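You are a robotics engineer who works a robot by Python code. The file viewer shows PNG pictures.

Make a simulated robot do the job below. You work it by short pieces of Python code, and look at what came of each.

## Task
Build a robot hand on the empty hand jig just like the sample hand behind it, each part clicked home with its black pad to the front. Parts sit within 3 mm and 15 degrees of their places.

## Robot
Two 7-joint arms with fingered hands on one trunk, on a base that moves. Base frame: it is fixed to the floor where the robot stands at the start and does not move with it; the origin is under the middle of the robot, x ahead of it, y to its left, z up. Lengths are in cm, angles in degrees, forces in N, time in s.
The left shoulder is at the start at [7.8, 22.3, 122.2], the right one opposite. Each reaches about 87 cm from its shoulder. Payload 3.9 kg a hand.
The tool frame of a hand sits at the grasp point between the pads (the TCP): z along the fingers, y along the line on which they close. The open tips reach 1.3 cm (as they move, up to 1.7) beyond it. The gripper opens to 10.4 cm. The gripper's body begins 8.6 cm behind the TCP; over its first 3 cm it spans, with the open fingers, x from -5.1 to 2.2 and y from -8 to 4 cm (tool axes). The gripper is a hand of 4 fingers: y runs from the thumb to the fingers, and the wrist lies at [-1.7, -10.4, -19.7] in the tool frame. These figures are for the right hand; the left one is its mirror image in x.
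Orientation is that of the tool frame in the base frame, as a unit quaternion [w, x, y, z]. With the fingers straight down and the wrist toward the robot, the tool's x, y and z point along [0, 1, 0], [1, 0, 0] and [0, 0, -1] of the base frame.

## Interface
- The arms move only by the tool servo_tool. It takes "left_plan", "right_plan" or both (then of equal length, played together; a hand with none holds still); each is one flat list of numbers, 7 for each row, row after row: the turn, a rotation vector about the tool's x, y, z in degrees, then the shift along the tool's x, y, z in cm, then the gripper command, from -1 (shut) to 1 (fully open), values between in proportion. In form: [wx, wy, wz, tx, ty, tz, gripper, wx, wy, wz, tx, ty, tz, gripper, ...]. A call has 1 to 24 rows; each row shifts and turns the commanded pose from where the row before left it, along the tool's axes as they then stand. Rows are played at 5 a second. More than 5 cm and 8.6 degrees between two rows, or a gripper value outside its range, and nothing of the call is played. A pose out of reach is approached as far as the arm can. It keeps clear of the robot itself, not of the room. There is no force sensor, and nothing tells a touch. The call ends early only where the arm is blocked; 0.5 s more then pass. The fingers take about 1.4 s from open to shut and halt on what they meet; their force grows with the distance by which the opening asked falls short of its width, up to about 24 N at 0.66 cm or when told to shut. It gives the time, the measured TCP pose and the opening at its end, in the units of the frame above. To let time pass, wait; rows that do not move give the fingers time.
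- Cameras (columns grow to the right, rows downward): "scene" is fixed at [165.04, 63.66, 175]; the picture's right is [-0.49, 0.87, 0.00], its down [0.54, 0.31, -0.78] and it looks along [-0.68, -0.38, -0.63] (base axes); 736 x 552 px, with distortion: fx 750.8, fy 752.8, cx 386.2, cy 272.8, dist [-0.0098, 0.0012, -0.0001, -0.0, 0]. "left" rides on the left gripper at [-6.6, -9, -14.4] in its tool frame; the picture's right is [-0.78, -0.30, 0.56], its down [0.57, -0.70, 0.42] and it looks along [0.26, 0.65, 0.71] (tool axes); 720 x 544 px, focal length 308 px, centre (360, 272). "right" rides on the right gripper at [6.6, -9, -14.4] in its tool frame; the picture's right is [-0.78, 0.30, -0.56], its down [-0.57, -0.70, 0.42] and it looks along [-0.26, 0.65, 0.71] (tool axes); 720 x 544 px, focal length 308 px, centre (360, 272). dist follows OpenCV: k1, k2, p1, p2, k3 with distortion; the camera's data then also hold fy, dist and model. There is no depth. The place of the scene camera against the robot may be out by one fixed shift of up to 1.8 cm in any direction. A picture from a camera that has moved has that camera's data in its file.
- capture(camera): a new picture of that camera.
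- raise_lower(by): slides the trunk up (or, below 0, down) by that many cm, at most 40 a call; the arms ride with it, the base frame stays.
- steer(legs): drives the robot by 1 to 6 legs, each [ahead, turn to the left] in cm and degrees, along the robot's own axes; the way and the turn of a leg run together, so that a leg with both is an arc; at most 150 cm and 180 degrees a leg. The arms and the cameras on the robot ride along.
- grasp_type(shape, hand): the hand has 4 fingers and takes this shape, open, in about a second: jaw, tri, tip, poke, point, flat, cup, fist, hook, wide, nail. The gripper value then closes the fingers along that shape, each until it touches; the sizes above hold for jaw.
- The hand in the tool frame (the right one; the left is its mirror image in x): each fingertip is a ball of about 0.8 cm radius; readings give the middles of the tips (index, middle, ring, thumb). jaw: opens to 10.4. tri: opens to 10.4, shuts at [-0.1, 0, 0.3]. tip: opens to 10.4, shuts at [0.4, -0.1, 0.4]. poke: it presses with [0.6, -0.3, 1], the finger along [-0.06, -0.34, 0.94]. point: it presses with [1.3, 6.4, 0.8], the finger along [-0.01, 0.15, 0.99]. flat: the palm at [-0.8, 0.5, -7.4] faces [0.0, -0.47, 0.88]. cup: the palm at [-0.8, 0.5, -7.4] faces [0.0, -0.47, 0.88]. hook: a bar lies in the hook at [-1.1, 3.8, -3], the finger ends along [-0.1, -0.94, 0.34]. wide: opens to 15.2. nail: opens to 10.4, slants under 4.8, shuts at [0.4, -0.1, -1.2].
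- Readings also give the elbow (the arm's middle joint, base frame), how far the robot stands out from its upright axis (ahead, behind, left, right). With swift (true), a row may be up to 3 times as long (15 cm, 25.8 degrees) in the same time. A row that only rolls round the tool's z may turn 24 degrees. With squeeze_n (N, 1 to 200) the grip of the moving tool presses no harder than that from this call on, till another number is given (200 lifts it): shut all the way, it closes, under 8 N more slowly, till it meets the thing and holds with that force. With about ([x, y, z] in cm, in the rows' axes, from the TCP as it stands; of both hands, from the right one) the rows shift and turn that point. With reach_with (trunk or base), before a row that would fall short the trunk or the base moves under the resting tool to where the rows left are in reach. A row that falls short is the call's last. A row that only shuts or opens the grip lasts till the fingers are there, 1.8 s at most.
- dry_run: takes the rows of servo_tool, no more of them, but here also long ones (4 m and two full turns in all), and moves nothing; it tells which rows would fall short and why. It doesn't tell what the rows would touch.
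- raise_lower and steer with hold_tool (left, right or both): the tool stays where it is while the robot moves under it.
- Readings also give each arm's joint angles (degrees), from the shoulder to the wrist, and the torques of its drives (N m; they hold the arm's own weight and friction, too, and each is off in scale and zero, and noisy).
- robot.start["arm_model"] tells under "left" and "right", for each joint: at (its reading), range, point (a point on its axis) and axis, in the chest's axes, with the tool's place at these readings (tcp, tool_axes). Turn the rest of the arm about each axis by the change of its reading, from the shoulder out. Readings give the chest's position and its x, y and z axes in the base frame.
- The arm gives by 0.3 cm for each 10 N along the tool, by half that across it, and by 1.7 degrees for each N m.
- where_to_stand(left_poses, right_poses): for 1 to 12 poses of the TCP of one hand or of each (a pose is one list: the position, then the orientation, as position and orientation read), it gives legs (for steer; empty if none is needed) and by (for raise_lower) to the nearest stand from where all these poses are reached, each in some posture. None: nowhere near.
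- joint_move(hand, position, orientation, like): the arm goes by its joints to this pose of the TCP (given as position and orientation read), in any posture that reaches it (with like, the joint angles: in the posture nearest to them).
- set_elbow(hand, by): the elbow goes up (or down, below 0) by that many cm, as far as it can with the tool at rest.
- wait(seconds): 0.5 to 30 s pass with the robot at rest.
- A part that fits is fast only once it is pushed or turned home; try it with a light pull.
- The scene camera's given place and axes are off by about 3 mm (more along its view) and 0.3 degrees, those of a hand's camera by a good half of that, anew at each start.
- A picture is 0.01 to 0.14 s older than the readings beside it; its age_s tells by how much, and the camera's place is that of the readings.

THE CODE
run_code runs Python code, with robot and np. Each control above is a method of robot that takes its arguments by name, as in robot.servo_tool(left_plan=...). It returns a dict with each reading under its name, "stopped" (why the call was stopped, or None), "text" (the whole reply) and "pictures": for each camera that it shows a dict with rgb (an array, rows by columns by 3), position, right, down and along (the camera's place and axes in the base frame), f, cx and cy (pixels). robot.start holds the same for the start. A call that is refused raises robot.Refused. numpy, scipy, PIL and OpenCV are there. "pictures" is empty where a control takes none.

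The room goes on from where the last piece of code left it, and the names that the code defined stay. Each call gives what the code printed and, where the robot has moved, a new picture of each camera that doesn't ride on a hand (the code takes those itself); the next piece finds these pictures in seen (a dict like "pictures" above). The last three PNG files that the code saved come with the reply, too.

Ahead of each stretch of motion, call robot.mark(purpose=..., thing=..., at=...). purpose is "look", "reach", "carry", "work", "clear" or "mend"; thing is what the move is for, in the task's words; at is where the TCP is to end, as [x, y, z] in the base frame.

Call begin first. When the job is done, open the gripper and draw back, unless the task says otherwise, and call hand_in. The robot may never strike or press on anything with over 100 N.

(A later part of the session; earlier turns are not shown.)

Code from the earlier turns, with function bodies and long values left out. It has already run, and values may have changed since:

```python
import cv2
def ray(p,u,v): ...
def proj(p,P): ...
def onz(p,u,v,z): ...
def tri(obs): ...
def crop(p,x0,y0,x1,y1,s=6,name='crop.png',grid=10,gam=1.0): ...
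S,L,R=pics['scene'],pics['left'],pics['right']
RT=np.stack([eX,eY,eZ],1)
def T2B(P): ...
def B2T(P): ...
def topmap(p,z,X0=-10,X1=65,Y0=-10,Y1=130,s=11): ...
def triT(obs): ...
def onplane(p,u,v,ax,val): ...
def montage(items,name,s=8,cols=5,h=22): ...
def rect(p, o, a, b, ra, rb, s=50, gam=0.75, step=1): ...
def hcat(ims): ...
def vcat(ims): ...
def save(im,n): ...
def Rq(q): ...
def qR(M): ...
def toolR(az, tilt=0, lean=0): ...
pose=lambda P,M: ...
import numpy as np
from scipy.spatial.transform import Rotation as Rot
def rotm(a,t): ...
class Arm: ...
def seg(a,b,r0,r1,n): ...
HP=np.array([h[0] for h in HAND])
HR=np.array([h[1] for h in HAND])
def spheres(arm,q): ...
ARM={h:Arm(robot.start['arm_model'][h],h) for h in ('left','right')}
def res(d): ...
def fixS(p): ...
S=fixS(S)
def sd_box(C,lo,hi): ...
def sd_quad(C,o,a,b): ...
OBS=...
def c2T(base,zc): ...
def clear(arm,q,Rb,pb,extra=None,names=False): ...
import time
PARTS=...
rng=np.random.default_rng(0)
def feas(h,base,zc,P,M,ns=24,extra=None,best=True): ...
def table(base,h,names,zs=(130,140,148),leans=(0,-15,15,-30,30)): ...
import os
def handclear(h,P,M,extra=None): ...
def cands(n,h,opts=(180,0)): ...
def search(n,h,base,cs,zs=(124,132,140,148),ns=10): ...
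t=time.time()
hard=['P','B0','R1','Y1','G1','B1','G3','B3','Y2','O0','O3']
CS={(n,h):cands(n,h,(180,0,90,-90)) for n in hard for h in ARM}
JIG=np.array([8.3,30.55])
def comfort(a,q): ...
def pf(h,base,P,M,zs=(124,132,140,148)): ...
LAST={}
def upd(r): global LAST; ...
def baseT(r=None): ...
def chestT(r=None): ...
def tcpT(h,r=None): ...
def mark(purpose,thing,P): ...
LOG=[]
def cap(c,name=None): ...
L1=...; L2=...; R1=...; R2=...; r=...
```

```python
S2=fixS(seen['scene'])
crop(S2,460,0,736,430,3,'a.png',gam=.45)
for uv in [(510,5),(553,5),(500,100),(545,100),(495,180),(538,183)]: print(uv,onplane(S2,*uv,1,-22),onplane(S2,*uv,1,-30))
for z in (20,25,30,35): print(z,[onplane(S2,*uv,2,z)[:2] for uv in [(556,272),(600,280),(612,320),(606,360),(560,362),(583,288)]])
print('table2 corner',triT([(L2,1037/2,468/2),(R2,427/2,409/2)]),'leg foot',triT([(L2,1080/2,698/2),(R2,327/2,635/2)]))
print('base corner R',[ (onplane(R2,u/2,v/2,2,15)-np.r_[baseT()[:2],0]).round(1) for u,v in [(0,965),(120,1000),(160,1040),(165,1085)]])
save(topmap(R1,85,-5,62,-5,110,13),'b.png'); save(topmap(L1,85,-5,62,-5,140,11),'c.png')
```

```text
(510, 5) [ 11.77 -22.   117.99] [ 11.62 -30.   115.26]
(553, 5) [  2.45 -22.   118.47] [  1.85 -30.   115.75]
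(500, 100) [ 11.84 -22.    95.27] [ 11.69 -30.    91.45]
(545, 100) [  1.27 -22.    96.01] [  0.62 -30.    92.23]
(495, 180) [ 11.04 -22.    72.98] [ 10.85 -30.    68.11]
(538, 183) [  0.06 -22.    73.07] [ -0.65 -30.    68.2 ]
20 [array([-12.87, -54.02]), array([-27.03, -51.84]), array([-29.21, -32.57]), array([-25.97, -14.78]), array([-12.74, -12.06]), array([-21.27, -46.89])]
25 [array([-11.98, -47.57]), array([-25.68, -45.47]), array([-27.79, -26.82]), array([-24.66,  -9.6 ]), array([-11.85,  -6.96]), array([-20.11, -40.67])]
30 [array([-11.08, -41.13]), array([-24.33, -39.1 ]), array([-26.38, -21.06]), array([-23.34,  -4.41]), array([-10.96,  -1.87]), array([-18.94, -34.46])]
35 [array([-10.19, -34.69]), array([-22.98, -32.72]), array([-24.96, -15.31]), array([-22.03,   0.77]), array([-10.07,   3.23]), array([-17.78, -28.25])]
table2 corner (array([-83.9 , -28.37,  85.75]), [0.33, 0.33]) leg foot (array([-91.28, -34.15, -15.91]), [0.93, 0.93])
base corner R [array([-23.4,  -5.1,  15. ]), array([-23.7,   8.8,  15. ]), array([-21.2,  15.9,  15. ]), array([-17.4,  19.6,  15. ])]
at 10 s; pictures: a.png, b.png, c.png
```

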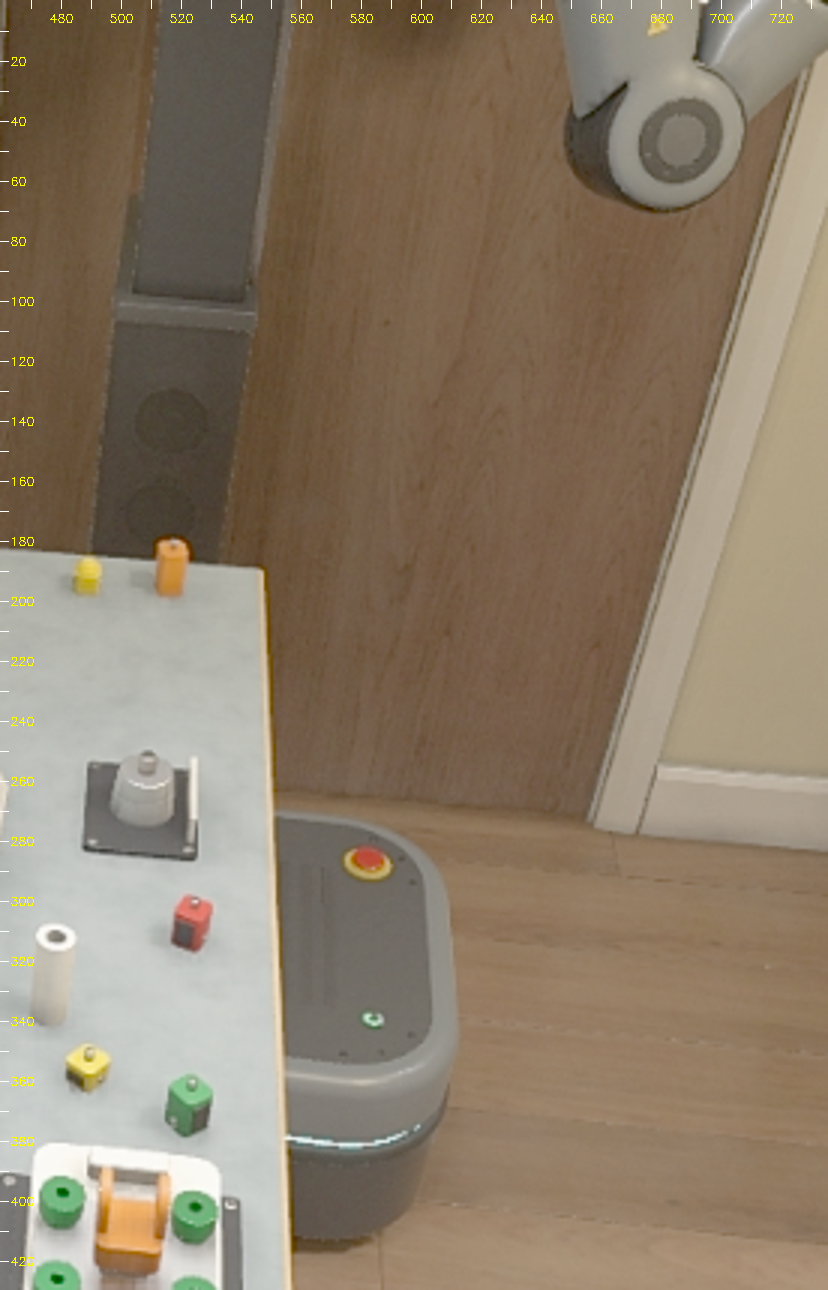

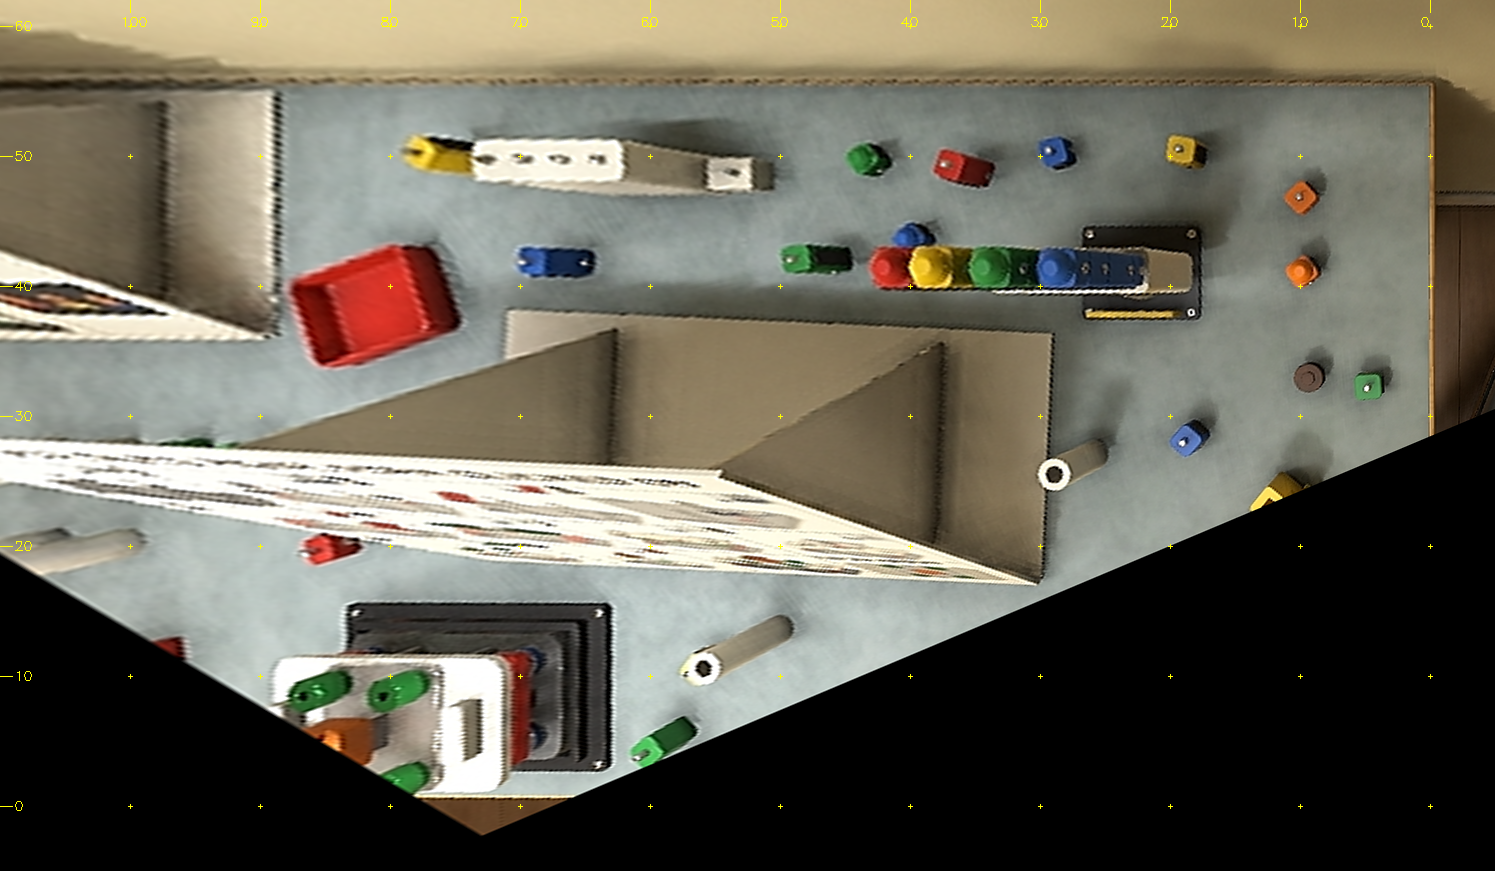

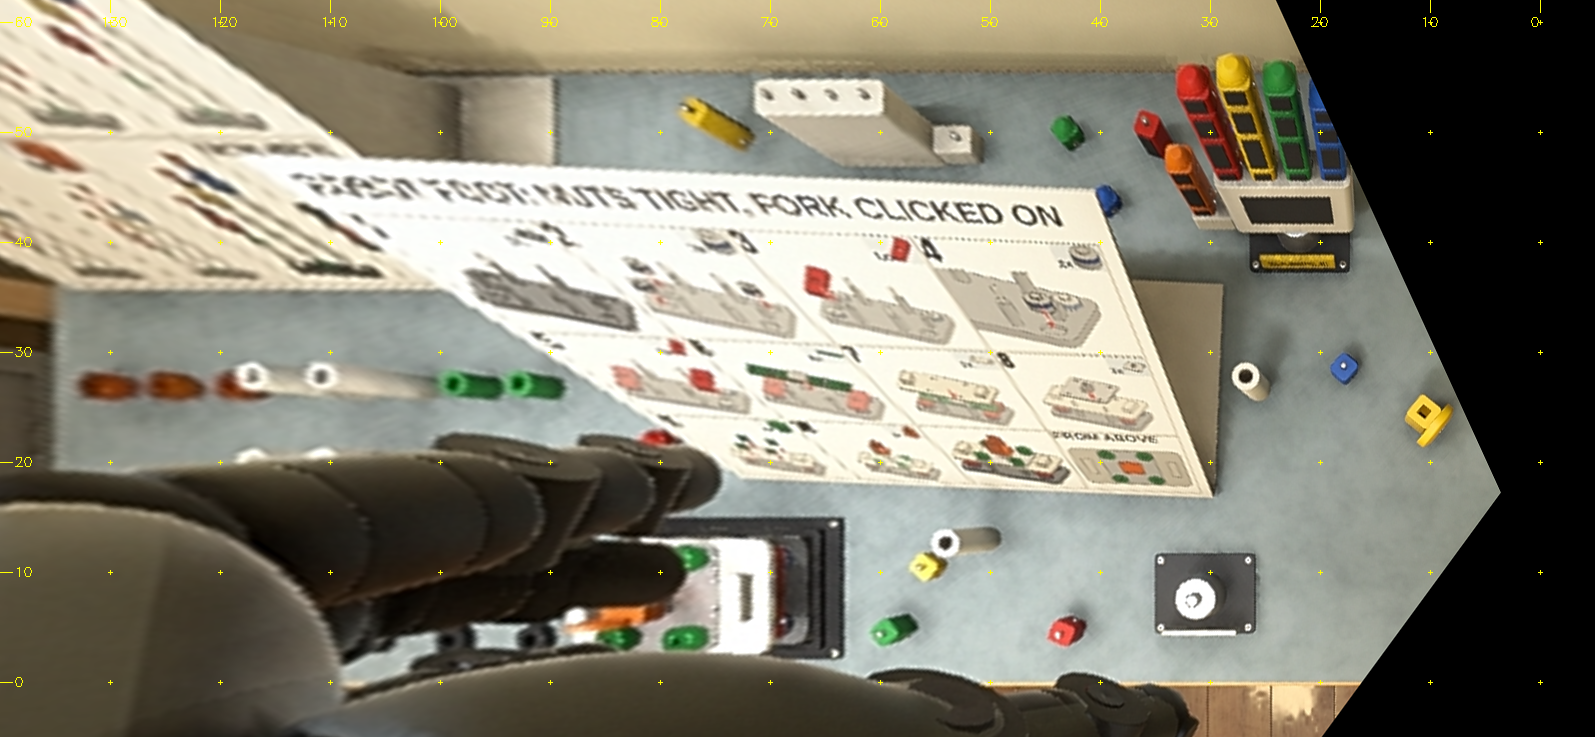

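```python
def onplaneB(p,u,v,ax,val):
    o,d=ray(p,u,v); return o+d*(val-o[ax])/d[ax]
for y in (-10,-12,-14): print(y,onplaneB(S,432,50,1,y),onplaneB(S,427,5,1,y))
print(onplaneB(S,446,31,0,12),onplaneB(S,446,31,0,14), onplaneB(S,500,10,1,0),onplaneB(S,466,66,0,-6),onplaneB(S,557,66,0,-15))
print('card top R',triT([(R1,1033/1.2-720,163/1.2),(L1,655/1.2,273/1.2),(S,386.5,135)]))
def clear(arm,q,Rb,pb,extra=None,names=False):
    C,r=spheres(arm,q); Cc=C; C=C@Rb.T+pb
    D={k:(f(C)-r).min(-1) for k,f in {**OBS,**(extra or {})}.items()}
    D['self']=(np.minimum(sd_box(Cc[...,:-6,:],[-10,-11.5,-15],[13,11.5,25]),sd_box(Cc[...,:-6,:],[-18,-10,-100],[-5,10,0]))-r[:-6]).min(-1)
    if names: return D
    return np.min(list(D.values()),0)
OBS['strut']=lambda C:np.minimum(sd_quad(C,[35.8,37.5,85],[-5,0,23],[-8,0,0]),sd_quad(C,[36.8,62.6,85],[-5,0,23],[-8,0,0]))
CS={(n,h):cands(n,h,(180,0,90,-90)) for n in hard for h in ARM}
for base in [(0,35,0),(0,50,0),(-8,35,0),(-8,50,0)]:
  for h in ('right','left'):
    print(base,h)
    for n in hard:
        r=search(n,h,base,CS[n,h],zs=(140,147),ns=20); s=' '.join(f'{o}:{v[:4]}' for o,v in r.items() if v[0]>0)
        if s: print('   ',n,s.replace('np.float64',''))
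    for az in (0,180,90,-90):
        print('   place az',az,' z92:',pf(h,base,[8.3,37,92],toolR(az),(147,)),' z97:',pf(h,base,[*JIG,97],toolR(az),(147,)),'  z106:',pf(h,base,[*JIG,106],toolR(az),(147,)))
```

```text
-10 [ 15.16 -10.   107.52] [ 18.52 -10.   118.86]
-12 [ 11.05 -12.   105.66] [ 14.5  -12.   117.31]
-14 [  6.94 -14.   103.79] [ 10.48 -14.   115.75]
[ 12.    -8.17 111.28] [ 14.    -7.24 112.11] [  0.35   0.   113.94] [ -6.   -10.32  95.64] [-15.    11.    96.83]
card top R (array([ 32.27,  28.97, 111.46]), [0.34, 0.08, 0.27])
(0, 35, 0) right
    P 90:((4.6), 0, -15, 140) 0:((2.3), 10, 30, 140) 180:((0.8), 20, -45, 140)
    B0 90:((1.4), 0, 0, 140)
    R1 180:((1.6), 8, 0, 140) -90:((1.6), 15, 0, 140) 90:((1.2), 0, 15, 140)
    G1 180:((4.7), 8, 0, 140) -90:((4.4), 15, 0, 140) 0:((4.1), 15, -15, 140) 90:((2.1), 15, 15, 140)
    G3 0:((2.1), 8, 0, 140) 90:((0.6), 0, -10, 147) 180:((0.3), 0, -20, 147)
    B3 -90:((2.3), 8, 10, 140) 0:((2.3), 8, -10, 140) 90:((0.7), 8, 0, 140) 180:((0.7), 8, 0, 147)
    Y2 180:((2.1), 0, -15, 147) 90:((0.9), 0, 45, 147)
    O0 90:((3.0), 0, -10, 147) 180:((2.5), 8, -20, 147)
    O3 90:((3.0), 0, 0, 147) -90:((1.7), 8, -10, 147) 180:((1.4), 0, -20, 147) 0:((1.3), 0, 20, 140)
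   place az 0  z92:  -2/  7  z97:  -2/  5   z106:  -4/  4
   place az 180  z92:  -1/ 26  z97:   5/ 26   z106:   2/ 11
   place az 90  z92:   5/ 25  z97:   6/ 20   z106:    -   
   place az -90  z92:   5/ 14  z97:   5/  7   z106:   1/  4
(0, 35, 0) left
    P -90:((4.6), 0, 15, 140) 90:((2.3), 0, -15, 140) 0:((2.3), 10, 45, 147) 180:((0.9), 20, 15, 147)
    B0 90:((1.0), 0, 20, 140)
    R1 90:((2.5), 0, 15, 147) 180:((1.4), 0, -30, 140) -90:((0.3), 15, -15, 147)
    Y1 -90:((3.8), 15, 30, 147) 90:((2.7), 8, 0, 140) 180:((1.9), 15, -30, 147) 0:((0.9), 0, 0, 147)
    G1 -90:((4.3), 8, 15, 140) 0:((4.1), 8, -15, 147) 180:((3.7), 8, 0, 140) 90:((0.1), 15, 15, 140)
    B1 90:((3.7), 0, -15, 147) -90:((1.9), 0, 15, 140) 180:((1.7), 15, -30, 140) 0:((1.1), 8, -15, 147)
    G3 90:((1.6), 8, -10, 147) 0:((1.1), 8, 20, 140)
    B3 0:((3.0), 0, -10, 147) -90:((2.4), 8, 10, 147) 180:((0.3), 8, 0, 140)
    O3 0:((0.4), 8, 10, 140)
   place az 0  z92:  -2/  4  z97:  -3/  4   z106:  -3/  7
   place az 180  z92:  -1/ 28  z97:   4/ 40   z106:   3/ 11
   place az 90  z92:   5/ 15  z97:   5/ 10   z106:   0/  4
   place az -90  z92:   5/ 25  z97:   5/ 22   z106:   1/  6
(0, 50, 0) right
    P 90:((4.6), 0, -15, 140) 0:((2.3), 10, 15, 147) -90:((1.2), 0, 15, 140) 180:((0.9), 20, -30, 147)
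    B0 90:((1.4), 0, 0, 140)
    R1 180:((1.8), 0, -30, 140) -90:((1.6), 15, 0, 147) 90:((1.2), 0, 15, 147)
    Y1 180:((2.6), 15, -30, 140) 90:((1.8), 8, -15, 140) 0:((0.2), 15, 15, 140)
    G1 180:((4.7), 8, 0, 140) -90:((4.3), 15, 0, 147) 0:((4.1), 15, -15, 147) 90:((2.3), 15, 15, 140)
    B1 -90:((4.3), 0, 0, 140)
    G3 0:((2.4), 0, 0, 147) 90:((0.5), 8, -20, 147) 180:((0.1), 0, -20, 140)
    B3 0:((2.8), 0, -20, 140) -90:((2.3), 8, 10, 140) 180:((0.7), 8, 0, 140)
    Y2 180:((2.2), 0, -15, 147) 90:((0.9), 0, 45, 147)
    O0 90:((3.0), 0, -10, 140) 180:((2.5), 8, -20, 147)
    O3 90:((3.0), 0, 0, 147) -90:((1.9), 8, -10, 147) 180:((1.4), 0, -20, 140) 0:((1.3), 0, 20, 140)
   place az 0  z92:   1/ 33  z97:   2/ 15   z106:   2/  6
   place az 180  z92:  -0/  4  z97:   6/ 24   z106:   4/  8
   place az 90  z92:   8/ 30  z97:  10/ 22   z106:  10/  7
   place az -90  z92:   5/ 15  z97:   5/ 16   z106:   1/  4
(0, 50, 0) left
    P -90:((4.6), 0, 15, 147) 90:((2.4), 0, -15, 147) 0:((2.3), 10, -45, 147) 180:((0.9), 20, 30, 147)
    B0 90:((1.1), 0, 20, 140)
    R1 90:((2.5), 0, 15, 140) 180:((1.1), 8, 0, 147)
    Y1 -90:((3.8), 15, 30, 147) 90:((3.0), 0, 0, 147) 180:((1.9), 15, -30, 147) 0:((0.9), 0, 0, 147)
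    G1 -90:((4.2), 8, 30, 147) 0:((4.1), 8, -15, 147) 180:((3.4), 8, 0, 140) 90:((0.1), 15, 15, 147)
    B1 90:((4.0), 0, -15, 147) -90:((1.9), 0, 15, 147) 180:((1.7), 15, -30, 140) 0:((1.1), 8, -15, 147)
    G3 90:((1.3), 8, 0, 147) 0:((1.1), 8, 20, 140)
    B3 0:((3.0), 0, -10, 140) -90:((2.4), 8, 10, 147)
   place az 0  z92:  -2/  4  z97:   1/  9   z106:  -0/  5
   place az 180  z92:  -0/ 16  z97:   4/ 11   z106:   5/ 14
   place az 90  z92:    -     z97:    -      z106:    -   
   place az -90  z92:   5/ 39  z97:   5/ 35   z106:   1/  7
(-8, 35, 0) right
    B0 90:((1.3), 0, 0, 140)
    R1 180:((1.5), 8, -15, 140) -90:((1.4), 15, 0, 140) 90:((0.6), 8, 15, 140)
    G1 180:((4.1), 0, 0, 140) 90:((0.6), 15, 15, 140)
    B3 180:((0.7), 8, 0, 140)
    Y2 180:((2.1), 0, -15, 147) 90:((0.9), 0, 45, 147)
    O0 90:((3.0), 0, -10, 140) 180:((2.5), 8, -20, 140)
    O3 90:((3.0), 0, 0, 140) -90:((1.6), 8, -10, 147) 180:((1.4), 0, -20, 140) 0:((1.3), 0, 20, 147)
   place az 0  z92:   5/ 28  z97:   5/ 24   z106:   1/ 12
   place az 180  z92:  -1/ 19  z97:   5/ 40   z106:   8/ 29
   place az 90  z92:   8/ 27  z97:  10/ 24   z106:   2/  8
   place az -90  z92:   7/  9  z97:   7/ 20   z106:   1/  6
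(-8, 35, 0) left
    P -90:((3.9), 0, 15, 147) 0:((1.9), 10, 30, 140) 90:((1.6), 10, -15, 147) 180:((0.9), 20, 15, 140)
    B0 90:((0.8), 0, 10, 140)
    R1 90:((2.5), 0, 15, 147) 180:((1.1), 8, 0, 140)
    Y1 -90:((3.8), 15, 30, 140) 90:((2.7), 8, 0, 147) 180:((1.9), 15, -30, 147) 0:((0.9), 0, 0, 147)
    G1 0:((4.1), 8, -15, 147) -90:((3.9), 15, 15, 140) 180:((3.4), 8, 0, 140)
    B1 90:((2.8), 15, -15, 140) -90:((1.9), 0, 15, 147) 180:((1.4), 15, -30, 140) 0:((1.1), 8, -15, 147)
    G3 90:((1.0), 8, 0, 147) 0:((0.9), 0, 10, 147)
    B3 -90:((2.4), 8, 10, 140) 0:((2.4), 8, -10, 140)
    O3 0:((1.9), 0, 20, 140)
   place az 0  z92:   5/ 25  z97:   3/ 21   z106:   1/ 23
   place az 180  z92:  -1/  7  z97:   4/ 31   z106:   8/ 42
   place az 90  z92:   8/ 16  z97:   7/ 14   z106:   2/ 11
   place az -90  z92:   8/ 32  z97:   9/ 23   z106:   4/ 11
(-8, 50, 0) right
    P 90:((4.6), 0, -15, 140) 0:((2.3), 10, 15, 140) 180:((0.8), 20, -30, 140) -90:((0.8), 20, 15, 140)
    B0 90:((1.4), 0, 0, 140)
    R1 -90:((1.6), 15, 0, 147) 90:((1.2), 0, 15, 140) 180:((1.2), 8, -30, 140)
    G1 180:((4.7), 8, 0, 140) -90:((3.9), 15, 0, 140) 0:((3.0), 15, -15, 140) 90:((1.5), 15, 15, 140)
    B1 -90:((1.6), 0, 0, 140)
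    G3 0:((2.1), 8, 0, 140)
    B3 0:((2.0), 8, -20, 140) -90:((1.3), 8, 10, 140) 180:((0.7), 8, 0, 147)
    Y2 180:((2.1), 0, -15, 140) 90:((0.9), 0, 45, 140)
    O0 90:((3.0), 0, -10, 140)
    O3 90:((3.0), 0, 0, 140) 180:((1.4), 0, -20, 140) 0:((1.3), 0, 20, 140) -90:((1.2), 8, -10, 140)
   place az 0  z92:   6/ 30  z97:  10/ 19   z106:    -   
   place az 180  z92:  -1/  4  z97:   6/ 32   z106:  10/ 17
   place az 90  z92:   8/ 35  z97:  10/ 27   z106:  10/ 12
   place az -90  z92:   8/ 26  z97:   7/ 15   z106:   1/  7
(-8, 50, 0) left
    P -90:((4.4), 0, 15, 140) 0:((2.3), 10, -45, 140) 90:((1.5), 10, -15, 140) 180:((0.9), 20, 15, 147)
    R1 90:((1.9), 0, 15, 140) 180:((0.9), 8, -15, 140)
    Y1 -90:((3.8), 15, 30, 140) 90:((2.7), 8, 0, 147) 180:((1.5), 15, -30, 140) 0:((0.9), 0, 0, 140)
    G1 -90:((4.2), 8, 15, 140) 0:((3.9), 8, -15, 140) 180:((1.8), 15, 0, 140)
    B1 90:((4.0), 0, -15, 140) -90:((1.9), 0, 15, 140) 180:((1.7), 15, -30, 140) 0:((1.1), 8, -15, 140)
    G3 0:((0.4), 0, 0, 140)
    B3 -90:((1.8), 8, 20, 140) 0:((1.6), 8, -10, 140)
   place az 0  z92:   4/ 29  z97:   6/ 17   z106:   1/ 16
   place az 180  z92:  -1/ 23  z97:   4/ 14   z106:  11/ 17
   place az 90  z92:   1/  4  z97:    -      z106:    -   
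   place az -90  z92:   8/ 40  z97:   9/ 35   z106:   4/ 25
at 10 s; pictures: none, as the robot has not moved
```

```python
def sd_seg(C,a,b,r=0):
    a=np.array(a,float);d=np.array(b,float)-a; t=np.clip((C-a)@d/(d@d),0,1); return np.linalg.norm(C-a-t[...,None]*d,axis=-1)-r
OBS['strut']=lambda C:np.minimum(sd_seg(C,[35.8,37.5,85],[30.5,37.5,108],.3),sd_seg(C,[36.8,62.6,85],[31.5,62.6,108],.3))
OBS['card']=lambda C:sd_quad(C,[17.1,29.7,85],[1.75,41.9,0],[15.1,-.63,26.6])
OBS['table']=lambda C:sd_box(C,[0,0,75],[56,135,85])
def simlegs(b,legs):
    x,y,h=b
    for d,t in legs:
        if abs(t)<1e-6: x+=d*np.cos(np.radians(h)); y+=d*np.sin(np.radians(h))
        else:
            rr=d/np.radians(t); x+=rr*(np.sin(np.radians(h+t))-np.sin(np.radians(h))); y-=rr*(np.cos(np.radians(h+t))-np.cos(np.radians(h))); h+=t
    return np.array([x,y,h])
legs=[[8,0],[45,-88.4],[18,0]]
print(simlegs(baseT(),legs))
r=upd(robot.steer(legs=legs)); print(r['stopped'],baseT(),chestT())
L3=cap('left','a.png'); R3=cap('right','b.png')
```

```text
[-41.35  17.76  90.  ]
None [-40.24  17.86  88.8 ] (array([[ 0.02, -1.  ,  0.  ],
       [ 1.  ,  0.02,  0.  ],
       [-0.  ,  0.  ,  1.  ]]), array([-40.28,  17.8 , 146.04]))
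at 16 s; pictures: scene, a.png, b.png
```

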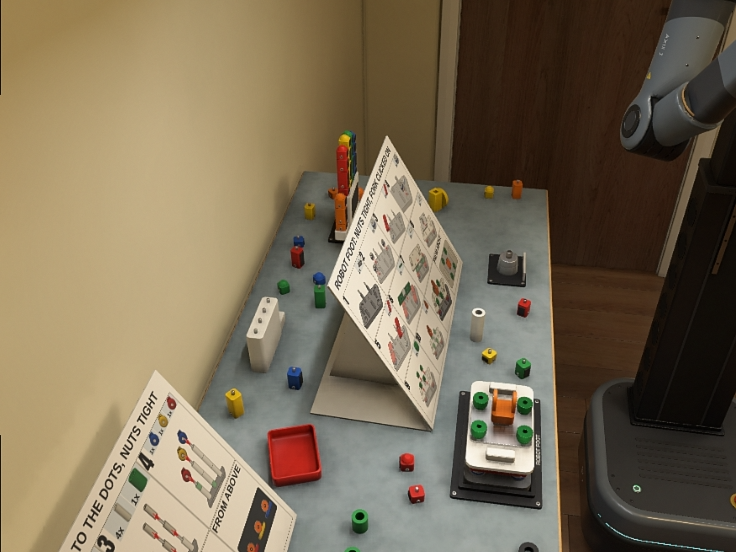

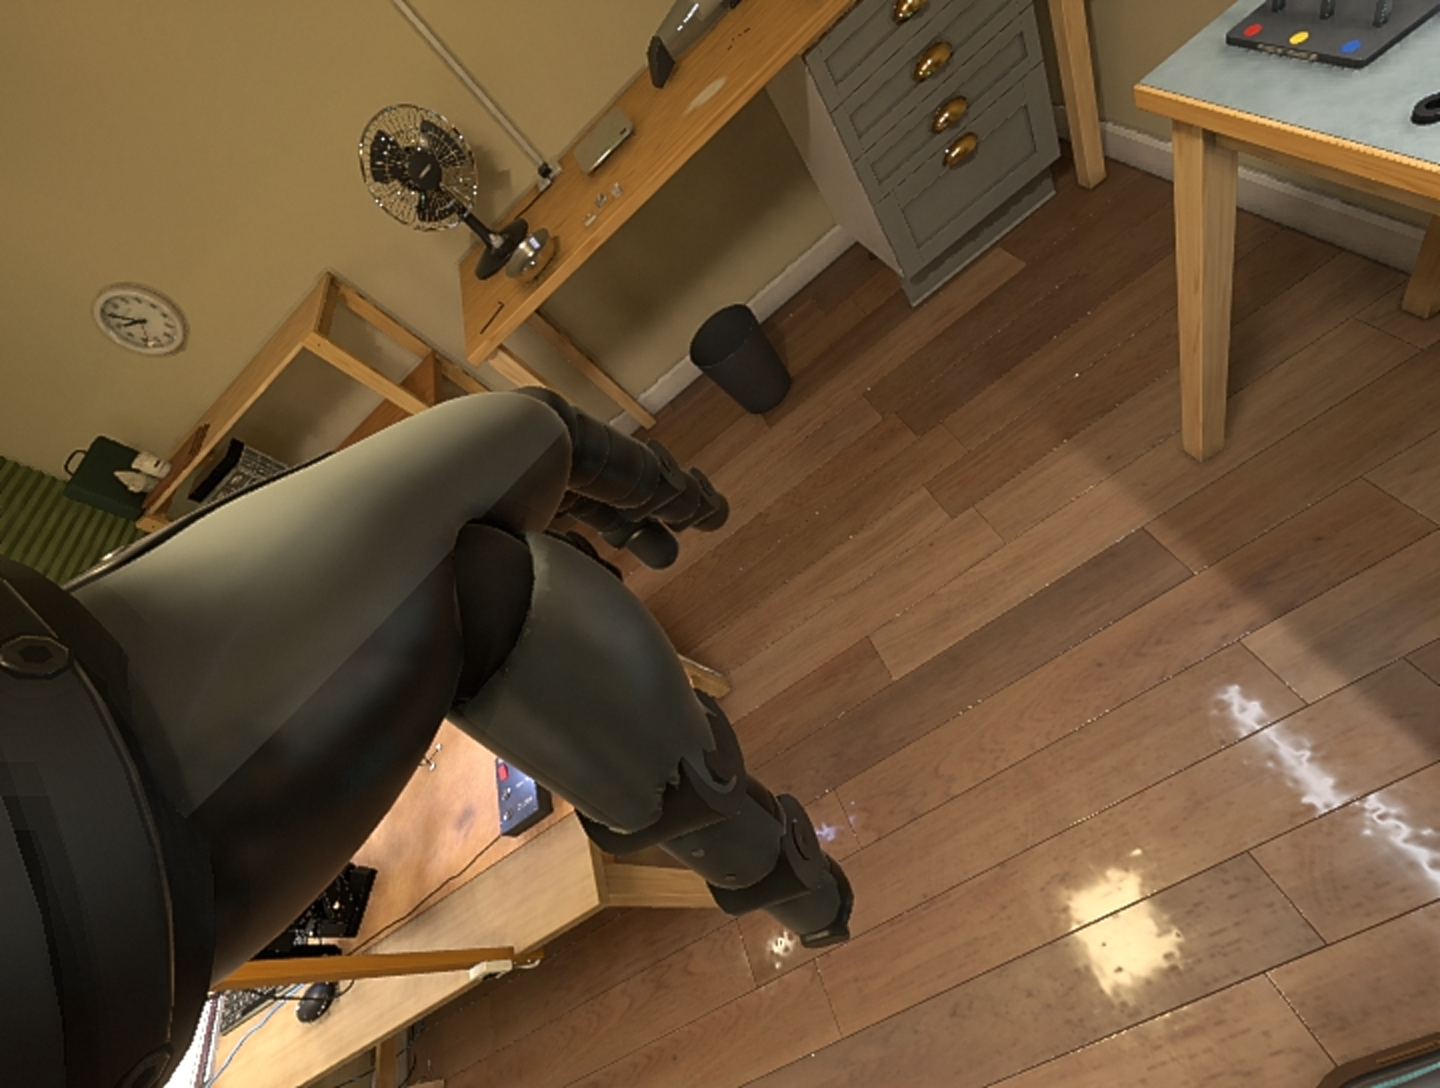

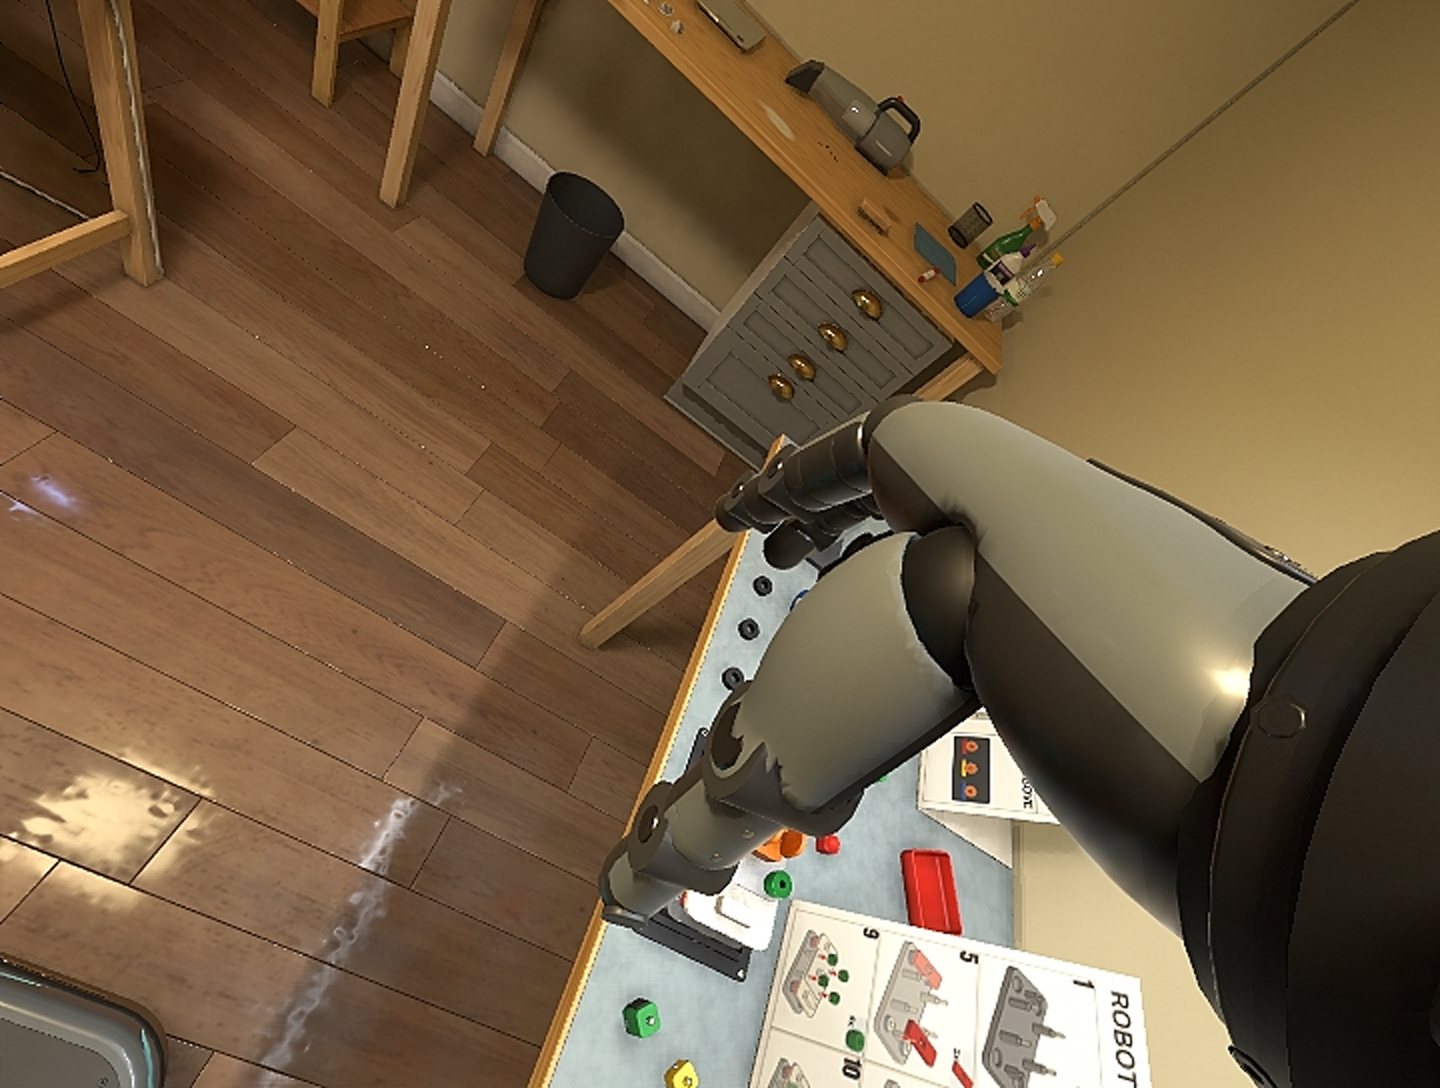

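```python
src3=r'''
DIM=dict(w=1.8,d=2.0,rc=.35,padw=1.2,padt=.08,padm=.3,rs=.3,hs=.7,dome=.8)
COL={'R':np.array([200,30,25.]),'Y':np.array([215,175,15.]),'G':np.array([35,140,50.]),'B':np.array([30,75,170.]),'O':np.array([215,100,15.])}
def rrect(d,w,rc,n=5):
    pts=[]
    for k,(sx,sy) in enumerate([(1,1),(-1,1),(-1,-1),(1,-1)]):
        for a in np.linspace(0,np.pi/2,n)+k*np.pi/2: pts.append([sx*(d/2-rc)+rc*np.cos(a),sy*(w/2-rc)+rc*np.sin(a)])
    return np.array(pts)
def circ(r,n=16): a=np.linspace(0,2*np.pi,n,endpoint=False); return np.stack([r*np.cos(a),r*np.sin(a)],1)
def atz(p,z): return np.c_[p,np.full(len(p),z)]
def geom(h,tip,D=None):
    # part frame: origin bottom centre, x = pad normal
    D=D or DIM; d,w,rc=D['d'],D['w'],D['rc']; b=.06
    G=[('c',np.vstack([atz(rrect(d-2*b,w-2*b,rc-b),0),atz(rrect(d,w,rc),b),atz(rrect(d,w,rc),h-b),atz(rrect(d-2*b,w-2*b,rc-b),h)]),None)]
    if tip: G.append(('c',np.vstack([atz(circ(.88),h),atz(circ(.74),h+.45*D['dome']),atz(circ(.3),h+D['dome'])]),None))
    pw=D['padw']/2;m=D['padm']
    G.append(('k',np.array([[x,y,z] for x in (d/2,d/2+D['padt']) for y in (-pw,pw) for z in (m,h-m)]),np.array([1.,0,0])))
    for s in (1,-1):
        c=circ(.26,10); G.append(('k',np.vstack([np.c_[c[:,0],np.full(10,s*(w/2+e)),c[:,1]+.5] for e in (0,.05)]),np.array([0,s*1.,0])))
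    if not tip: G.append(('k',np.vstack([atz(circ(D['rs']),h),atz(circ(D['rs']),h+D['hs']-.15),atz(circ(D['rs']*.6),h+D['hs'])]),None))
    return G
def camT(p):
    return B2T(p['position'])
def projT(p,P): return proj(p,T2B(P))
def Rz(a): return Rot.from_euler('z',a,degrees=True).as_matrix()
def render(p,G,P,M,roi,ss=4):
    x0,y0,x1,y1=roi; im=np.zeros(((y1-y0)*ss,(x1-x0)*ss),np.uint8); c=camT(p)
    for kind,pts,nrm in G:
        W=P+pts@M.T
        if nrm is not None and (M@nrm)@(c-W.mean(0))<=0: continue
        uv=(projT(p,W)-[x0,y0]+.5)*ss-.5
        hull=cv2.convexHull(np.round(uv*16).astype(np.int32))
        cv2.fillConvexPoly(im,hull,255 if kind=='c' else 0,cv2.LINE_8,4)
    return cv2.resize(im,(x1-x0,y1-y0),interpolation=cv2.INTER_AREA)/255.
def cmask(rgb,col):
    a=rgb.astype(float); r,g,b=a[...,0],a[...,1],a[...,2]
    if col=='R': s=r-1.35*np.maximum(g,b)-4; v=r
    if col=='O': s=np.minimum(r-1.55*b-6,2.5*(r-1.22*g)); v=r
    if col=='Y': s=np.minimum(np.minimum(r,g*1.1)-1.5*b-6,3*(g-.62*r)); v=r
    if col=='G': s=g-1.14*np.maximum(r,b)-3; v=g*.8
    if col=='B': s=b-1.12*np.maximum(r,g*.95)-3; v=b*.8
    s=np.maximum(s,0); mx=cv2.dilate(cv2.GaussianBlur(s,(0,0),.6),np.ones((5,5)))
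    return np.clip(s/np.maximum(mx*.8,10),0,1)*np.clip(s/v.clip(20)/.08,0,1)
def getroi(p,G,P,M,pad=6):
    uv=projT(p,P+np.vstack([g[1] for g in G])@M.T); H,W=p['rgb'].shape[:2]
    x0,y0=np.floor(uv.min(0)).astype(int)-pad; x1,y1=np.ceil(uv.max(0)).astype(int)+pad+1
    return (max(x0,0),max(y0,0),min(x1,W),min(y1,H))
def fit(views,col,model,x0,steps,prior=None,occ=1.0,sig=(1.5,.7),pad=7):
    # model(x,i)->(G,P,M)
    x=np.array(x0,float); steps=np.array(steps,float)
    for sg in sig:
        rois=[getroi(p,*model(x,i),pad=pad) for i,p in enumerate(views)]
        ms=[cmask(p['rgb'],col)[r[1]:r[3],r[0]:r[2]] for p,r in zip(views,rois)]
        ws=[1-p['occ'][r[1]:r[3],r[0]:r[2]] if 'occ' in p else 1 for p,r in zip(views,rois)]
        def f(x):
            out=[]
            for i,(p,r,m,w) in enumerate(zip(views,rois,ms,ws)):
                e=cv2.GaussianBlur((render(p,*model(x,i),r)-m)*w,(0,0),sg); out.append(np.where(e>0,e*occ,e).ravel())
            if prior is not None: out.append((x-np.array(x0))*prior)
            return np.concatenate(out)
        for it in range(8):
            e=f(x); J=np.stack([(f(x+d)-f(x-d))/2 for d in np.diag(steps)],1)
            w=1/(1+(e/.35)**2)
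            if prior is not None: w[-len(x):]=1
            dx=-np.linalg.solve(J.T@(J*w[:,None])+np.eye(len(x))*.02,J.T@(e*w)); dx*=min(1,8/max(np.abs(dx).max(),1e-9)); x+=dx*steps
            if np.abs(dx).max()<.05: break
    return x,float((f(x)**2).sum())
def overlay(p,G,P,M,N=300,pad=8,lab='',extra=()):
    x0,y0,x1,y1=getroi(p,G,P,M,pad); cx,cy=(x0+x1)/2,(y0+y1)/2; hh=max(x1-x0,y1-y0,8)/2; k=N/(2*hh)
    A=np.array([[1/k,0,cx-hh],[0,1/k,cy-hh]])
    t=cv2.warpAffine(p['rgb'],A,(N,N),flags=cv2.INTER_CUBIC|cv2.WARP_INVERSE_MAP); t=(255*(t/255.)**.7).astype(np.uint8); c=camT(p)
    for G_,P_,M_,cl in [(G,P,M,None)]+list(extra):
      for kind,pts,nrm in G_:
        W=P_+pts@M_.T
        if nrm is not None and (M_@nrm)@(c-W.mean(0))<=0: continue
        uv=(projT(p,W)-[cx-hh,cy-hh])*k
        cv2.polylines(t,[cv2.convexHull(np.round(uv*16).astype(np.int32))],True,cl or ((255,255,255) if kind=='c' else (255,0,255)),1,cv2.LINE_AA,4)
    cv2.putText(t,lab,(3,14),0,.5,(0,255,255),1); return t
def grid(tiles,cols):
    tiles=list(tiles)
    while len(tiles)%cols: tiles.append(np.zeros_like(tiles[0]))
    return np.vstack([np.hstack(tiles[i:i+cols]) for i in range(0,len(tiles),cols)])
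'''
open('vis.py','w').write(src3); exec(src3)
H={'R0':1.5,'Y0':1.5,'G0':1.5,'B0':1.5,'O0':1.5,'R1':3.8,'Y1':4.2,'G1':4.0,'B1':3.3,'O1':3.6,'R2':2.6,'Y2':2.9,'G2':2.7,'B2':2.2,'R3':1.5,'Y3':1.5,'G3':1.5,'B3':1.5,'O3':1.8}
VW={'B2':[L,R,L1,R1],'G0':[R,R1],'O0':[R,R1],'O3':[R,R1],'Y2':[R,R1,S2],'B0':[R,R1],'R1':[R,R1,S2],'G3':[R,R1,L,L1,S2],'B3':[L,L1],'G1':[R1,S2],'B1':[R1,S2],'Y1':[L1,S2],'R2':[L1,S2],'G2':[L1,R1,S2],'Y0':[L1,S2],'R0':[R1,S2],'R3':[S2],'O1':[S2],'Y3':[S2]}
tiles=[];POSE={}
for n,vs in VW.items():
    x,y,pad,_=PARTS[n]; tip=n[1]=='3'; nv=len(vs)
    def model(v,i): return geom(v[3],tip),np.array([v[0]+v[4+2*i],v[1]+v[5+2*i],85]),Rz(v[2])
    v,c=fit(vs,n[0],model,[x,y,pad,H[n]]+[0]*2*nv,[.04,.04,2,.05]+[.04]*2*nv,prior=np.array([0,0,0.005,.3]+[1.5]*2*nv),sig=(2.5,1.3,.7),pad=9)
    print(n,v[:4],v[4:],round(c,1)); POSE[n]=v[:4].copy()
    for i,p in enumerate(vs): tiles.append(overlay(p,*model(v,i),N=210,pad=5,lab=n))
save(grid(tiles,7),'a.png')
```

```text
B2 [ 28.5   18.02 -42.86   1.86] [ 0.12 -0.13 -0.    0.15 -0.13 -0.22  0.02  0.2 ] 83.3
G0 [ 32.4    4.66 -85.11   1.  ] [-0.   -0.03  0.    0.04] 19.1
O0 [ 46.79   9.71 -46.16   1.31] [ 0.03 -0.04 -0.04  0.03] 15.2
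O3 [ 41.18   9.61 -56.02   1.44] [ 0.04 -0.03 -0.03  0.01] 13.8
Y2 [ 50.12  18.17 261.07   2.69] [ 0.02  0.06 -0.03  0.12 -0.01 -0.21] 22.9
B0 [ 50.3   28.74 201.04   0.84] [ 0.07  0.08 -0.07 -0.06] 19.1
R1 [ 48.79  34.56 164.82   3.57] [ 0.01  0.03 -0.    0.14 -0.02 -0.19] 22.5
G3 [ 49.72  42.7  -53.05   1.37] [-0.07  0.01 -0.05  0.06  0.37  0.24 -0.1  -0.04 -0.15 -0.29] 23.5
B3 [ 43.91  39.45 -48.93   0.95] [ 0.23  0.25 -0.24 -0.23] 39.7
G1 [ 41.98  45.5  -80.55   3.73] [ 0.03  0.11 -0.04 -0.12] 6.7
B1 [ 41.8   65.46 178.65   3.03] [ 0.03  0.12 -0.03 -0.09] 15.3
Y1 [ 49.6   72.59 -41.93   4.09] [ 0.07  0.18 -0.05 -0.14] 12.1
R2 [ 4.95 42.28 67.76  1.82] [-0.12  0.45  0.12 -0.49] 20.1
G2 [  5.28  57.78 124.95   2.47] [-0.3   0.22  0.43 -0.07 -0.13 -0.12] 24.8
Y0 [10.76 54.97 56.13  1.01] [-0.07  0.28  0.06 -0.25] 17.3
R0 [19.98 83.78 19.17  1.09] [ 0.13  0.17 -0.1  -0.14] 28.1
R3 [21.85 78.55  8.63  1.21] [0.01 0.  ] 6.3
O1 [   6.7     3.56 -103.22    3.71] [-0.   -0.06] 5.5
Y3 [ 12.75   4.34 -90.72   1.59] [ 0.   -0.01] 0.8
at 16 s; pictures: a.png
```

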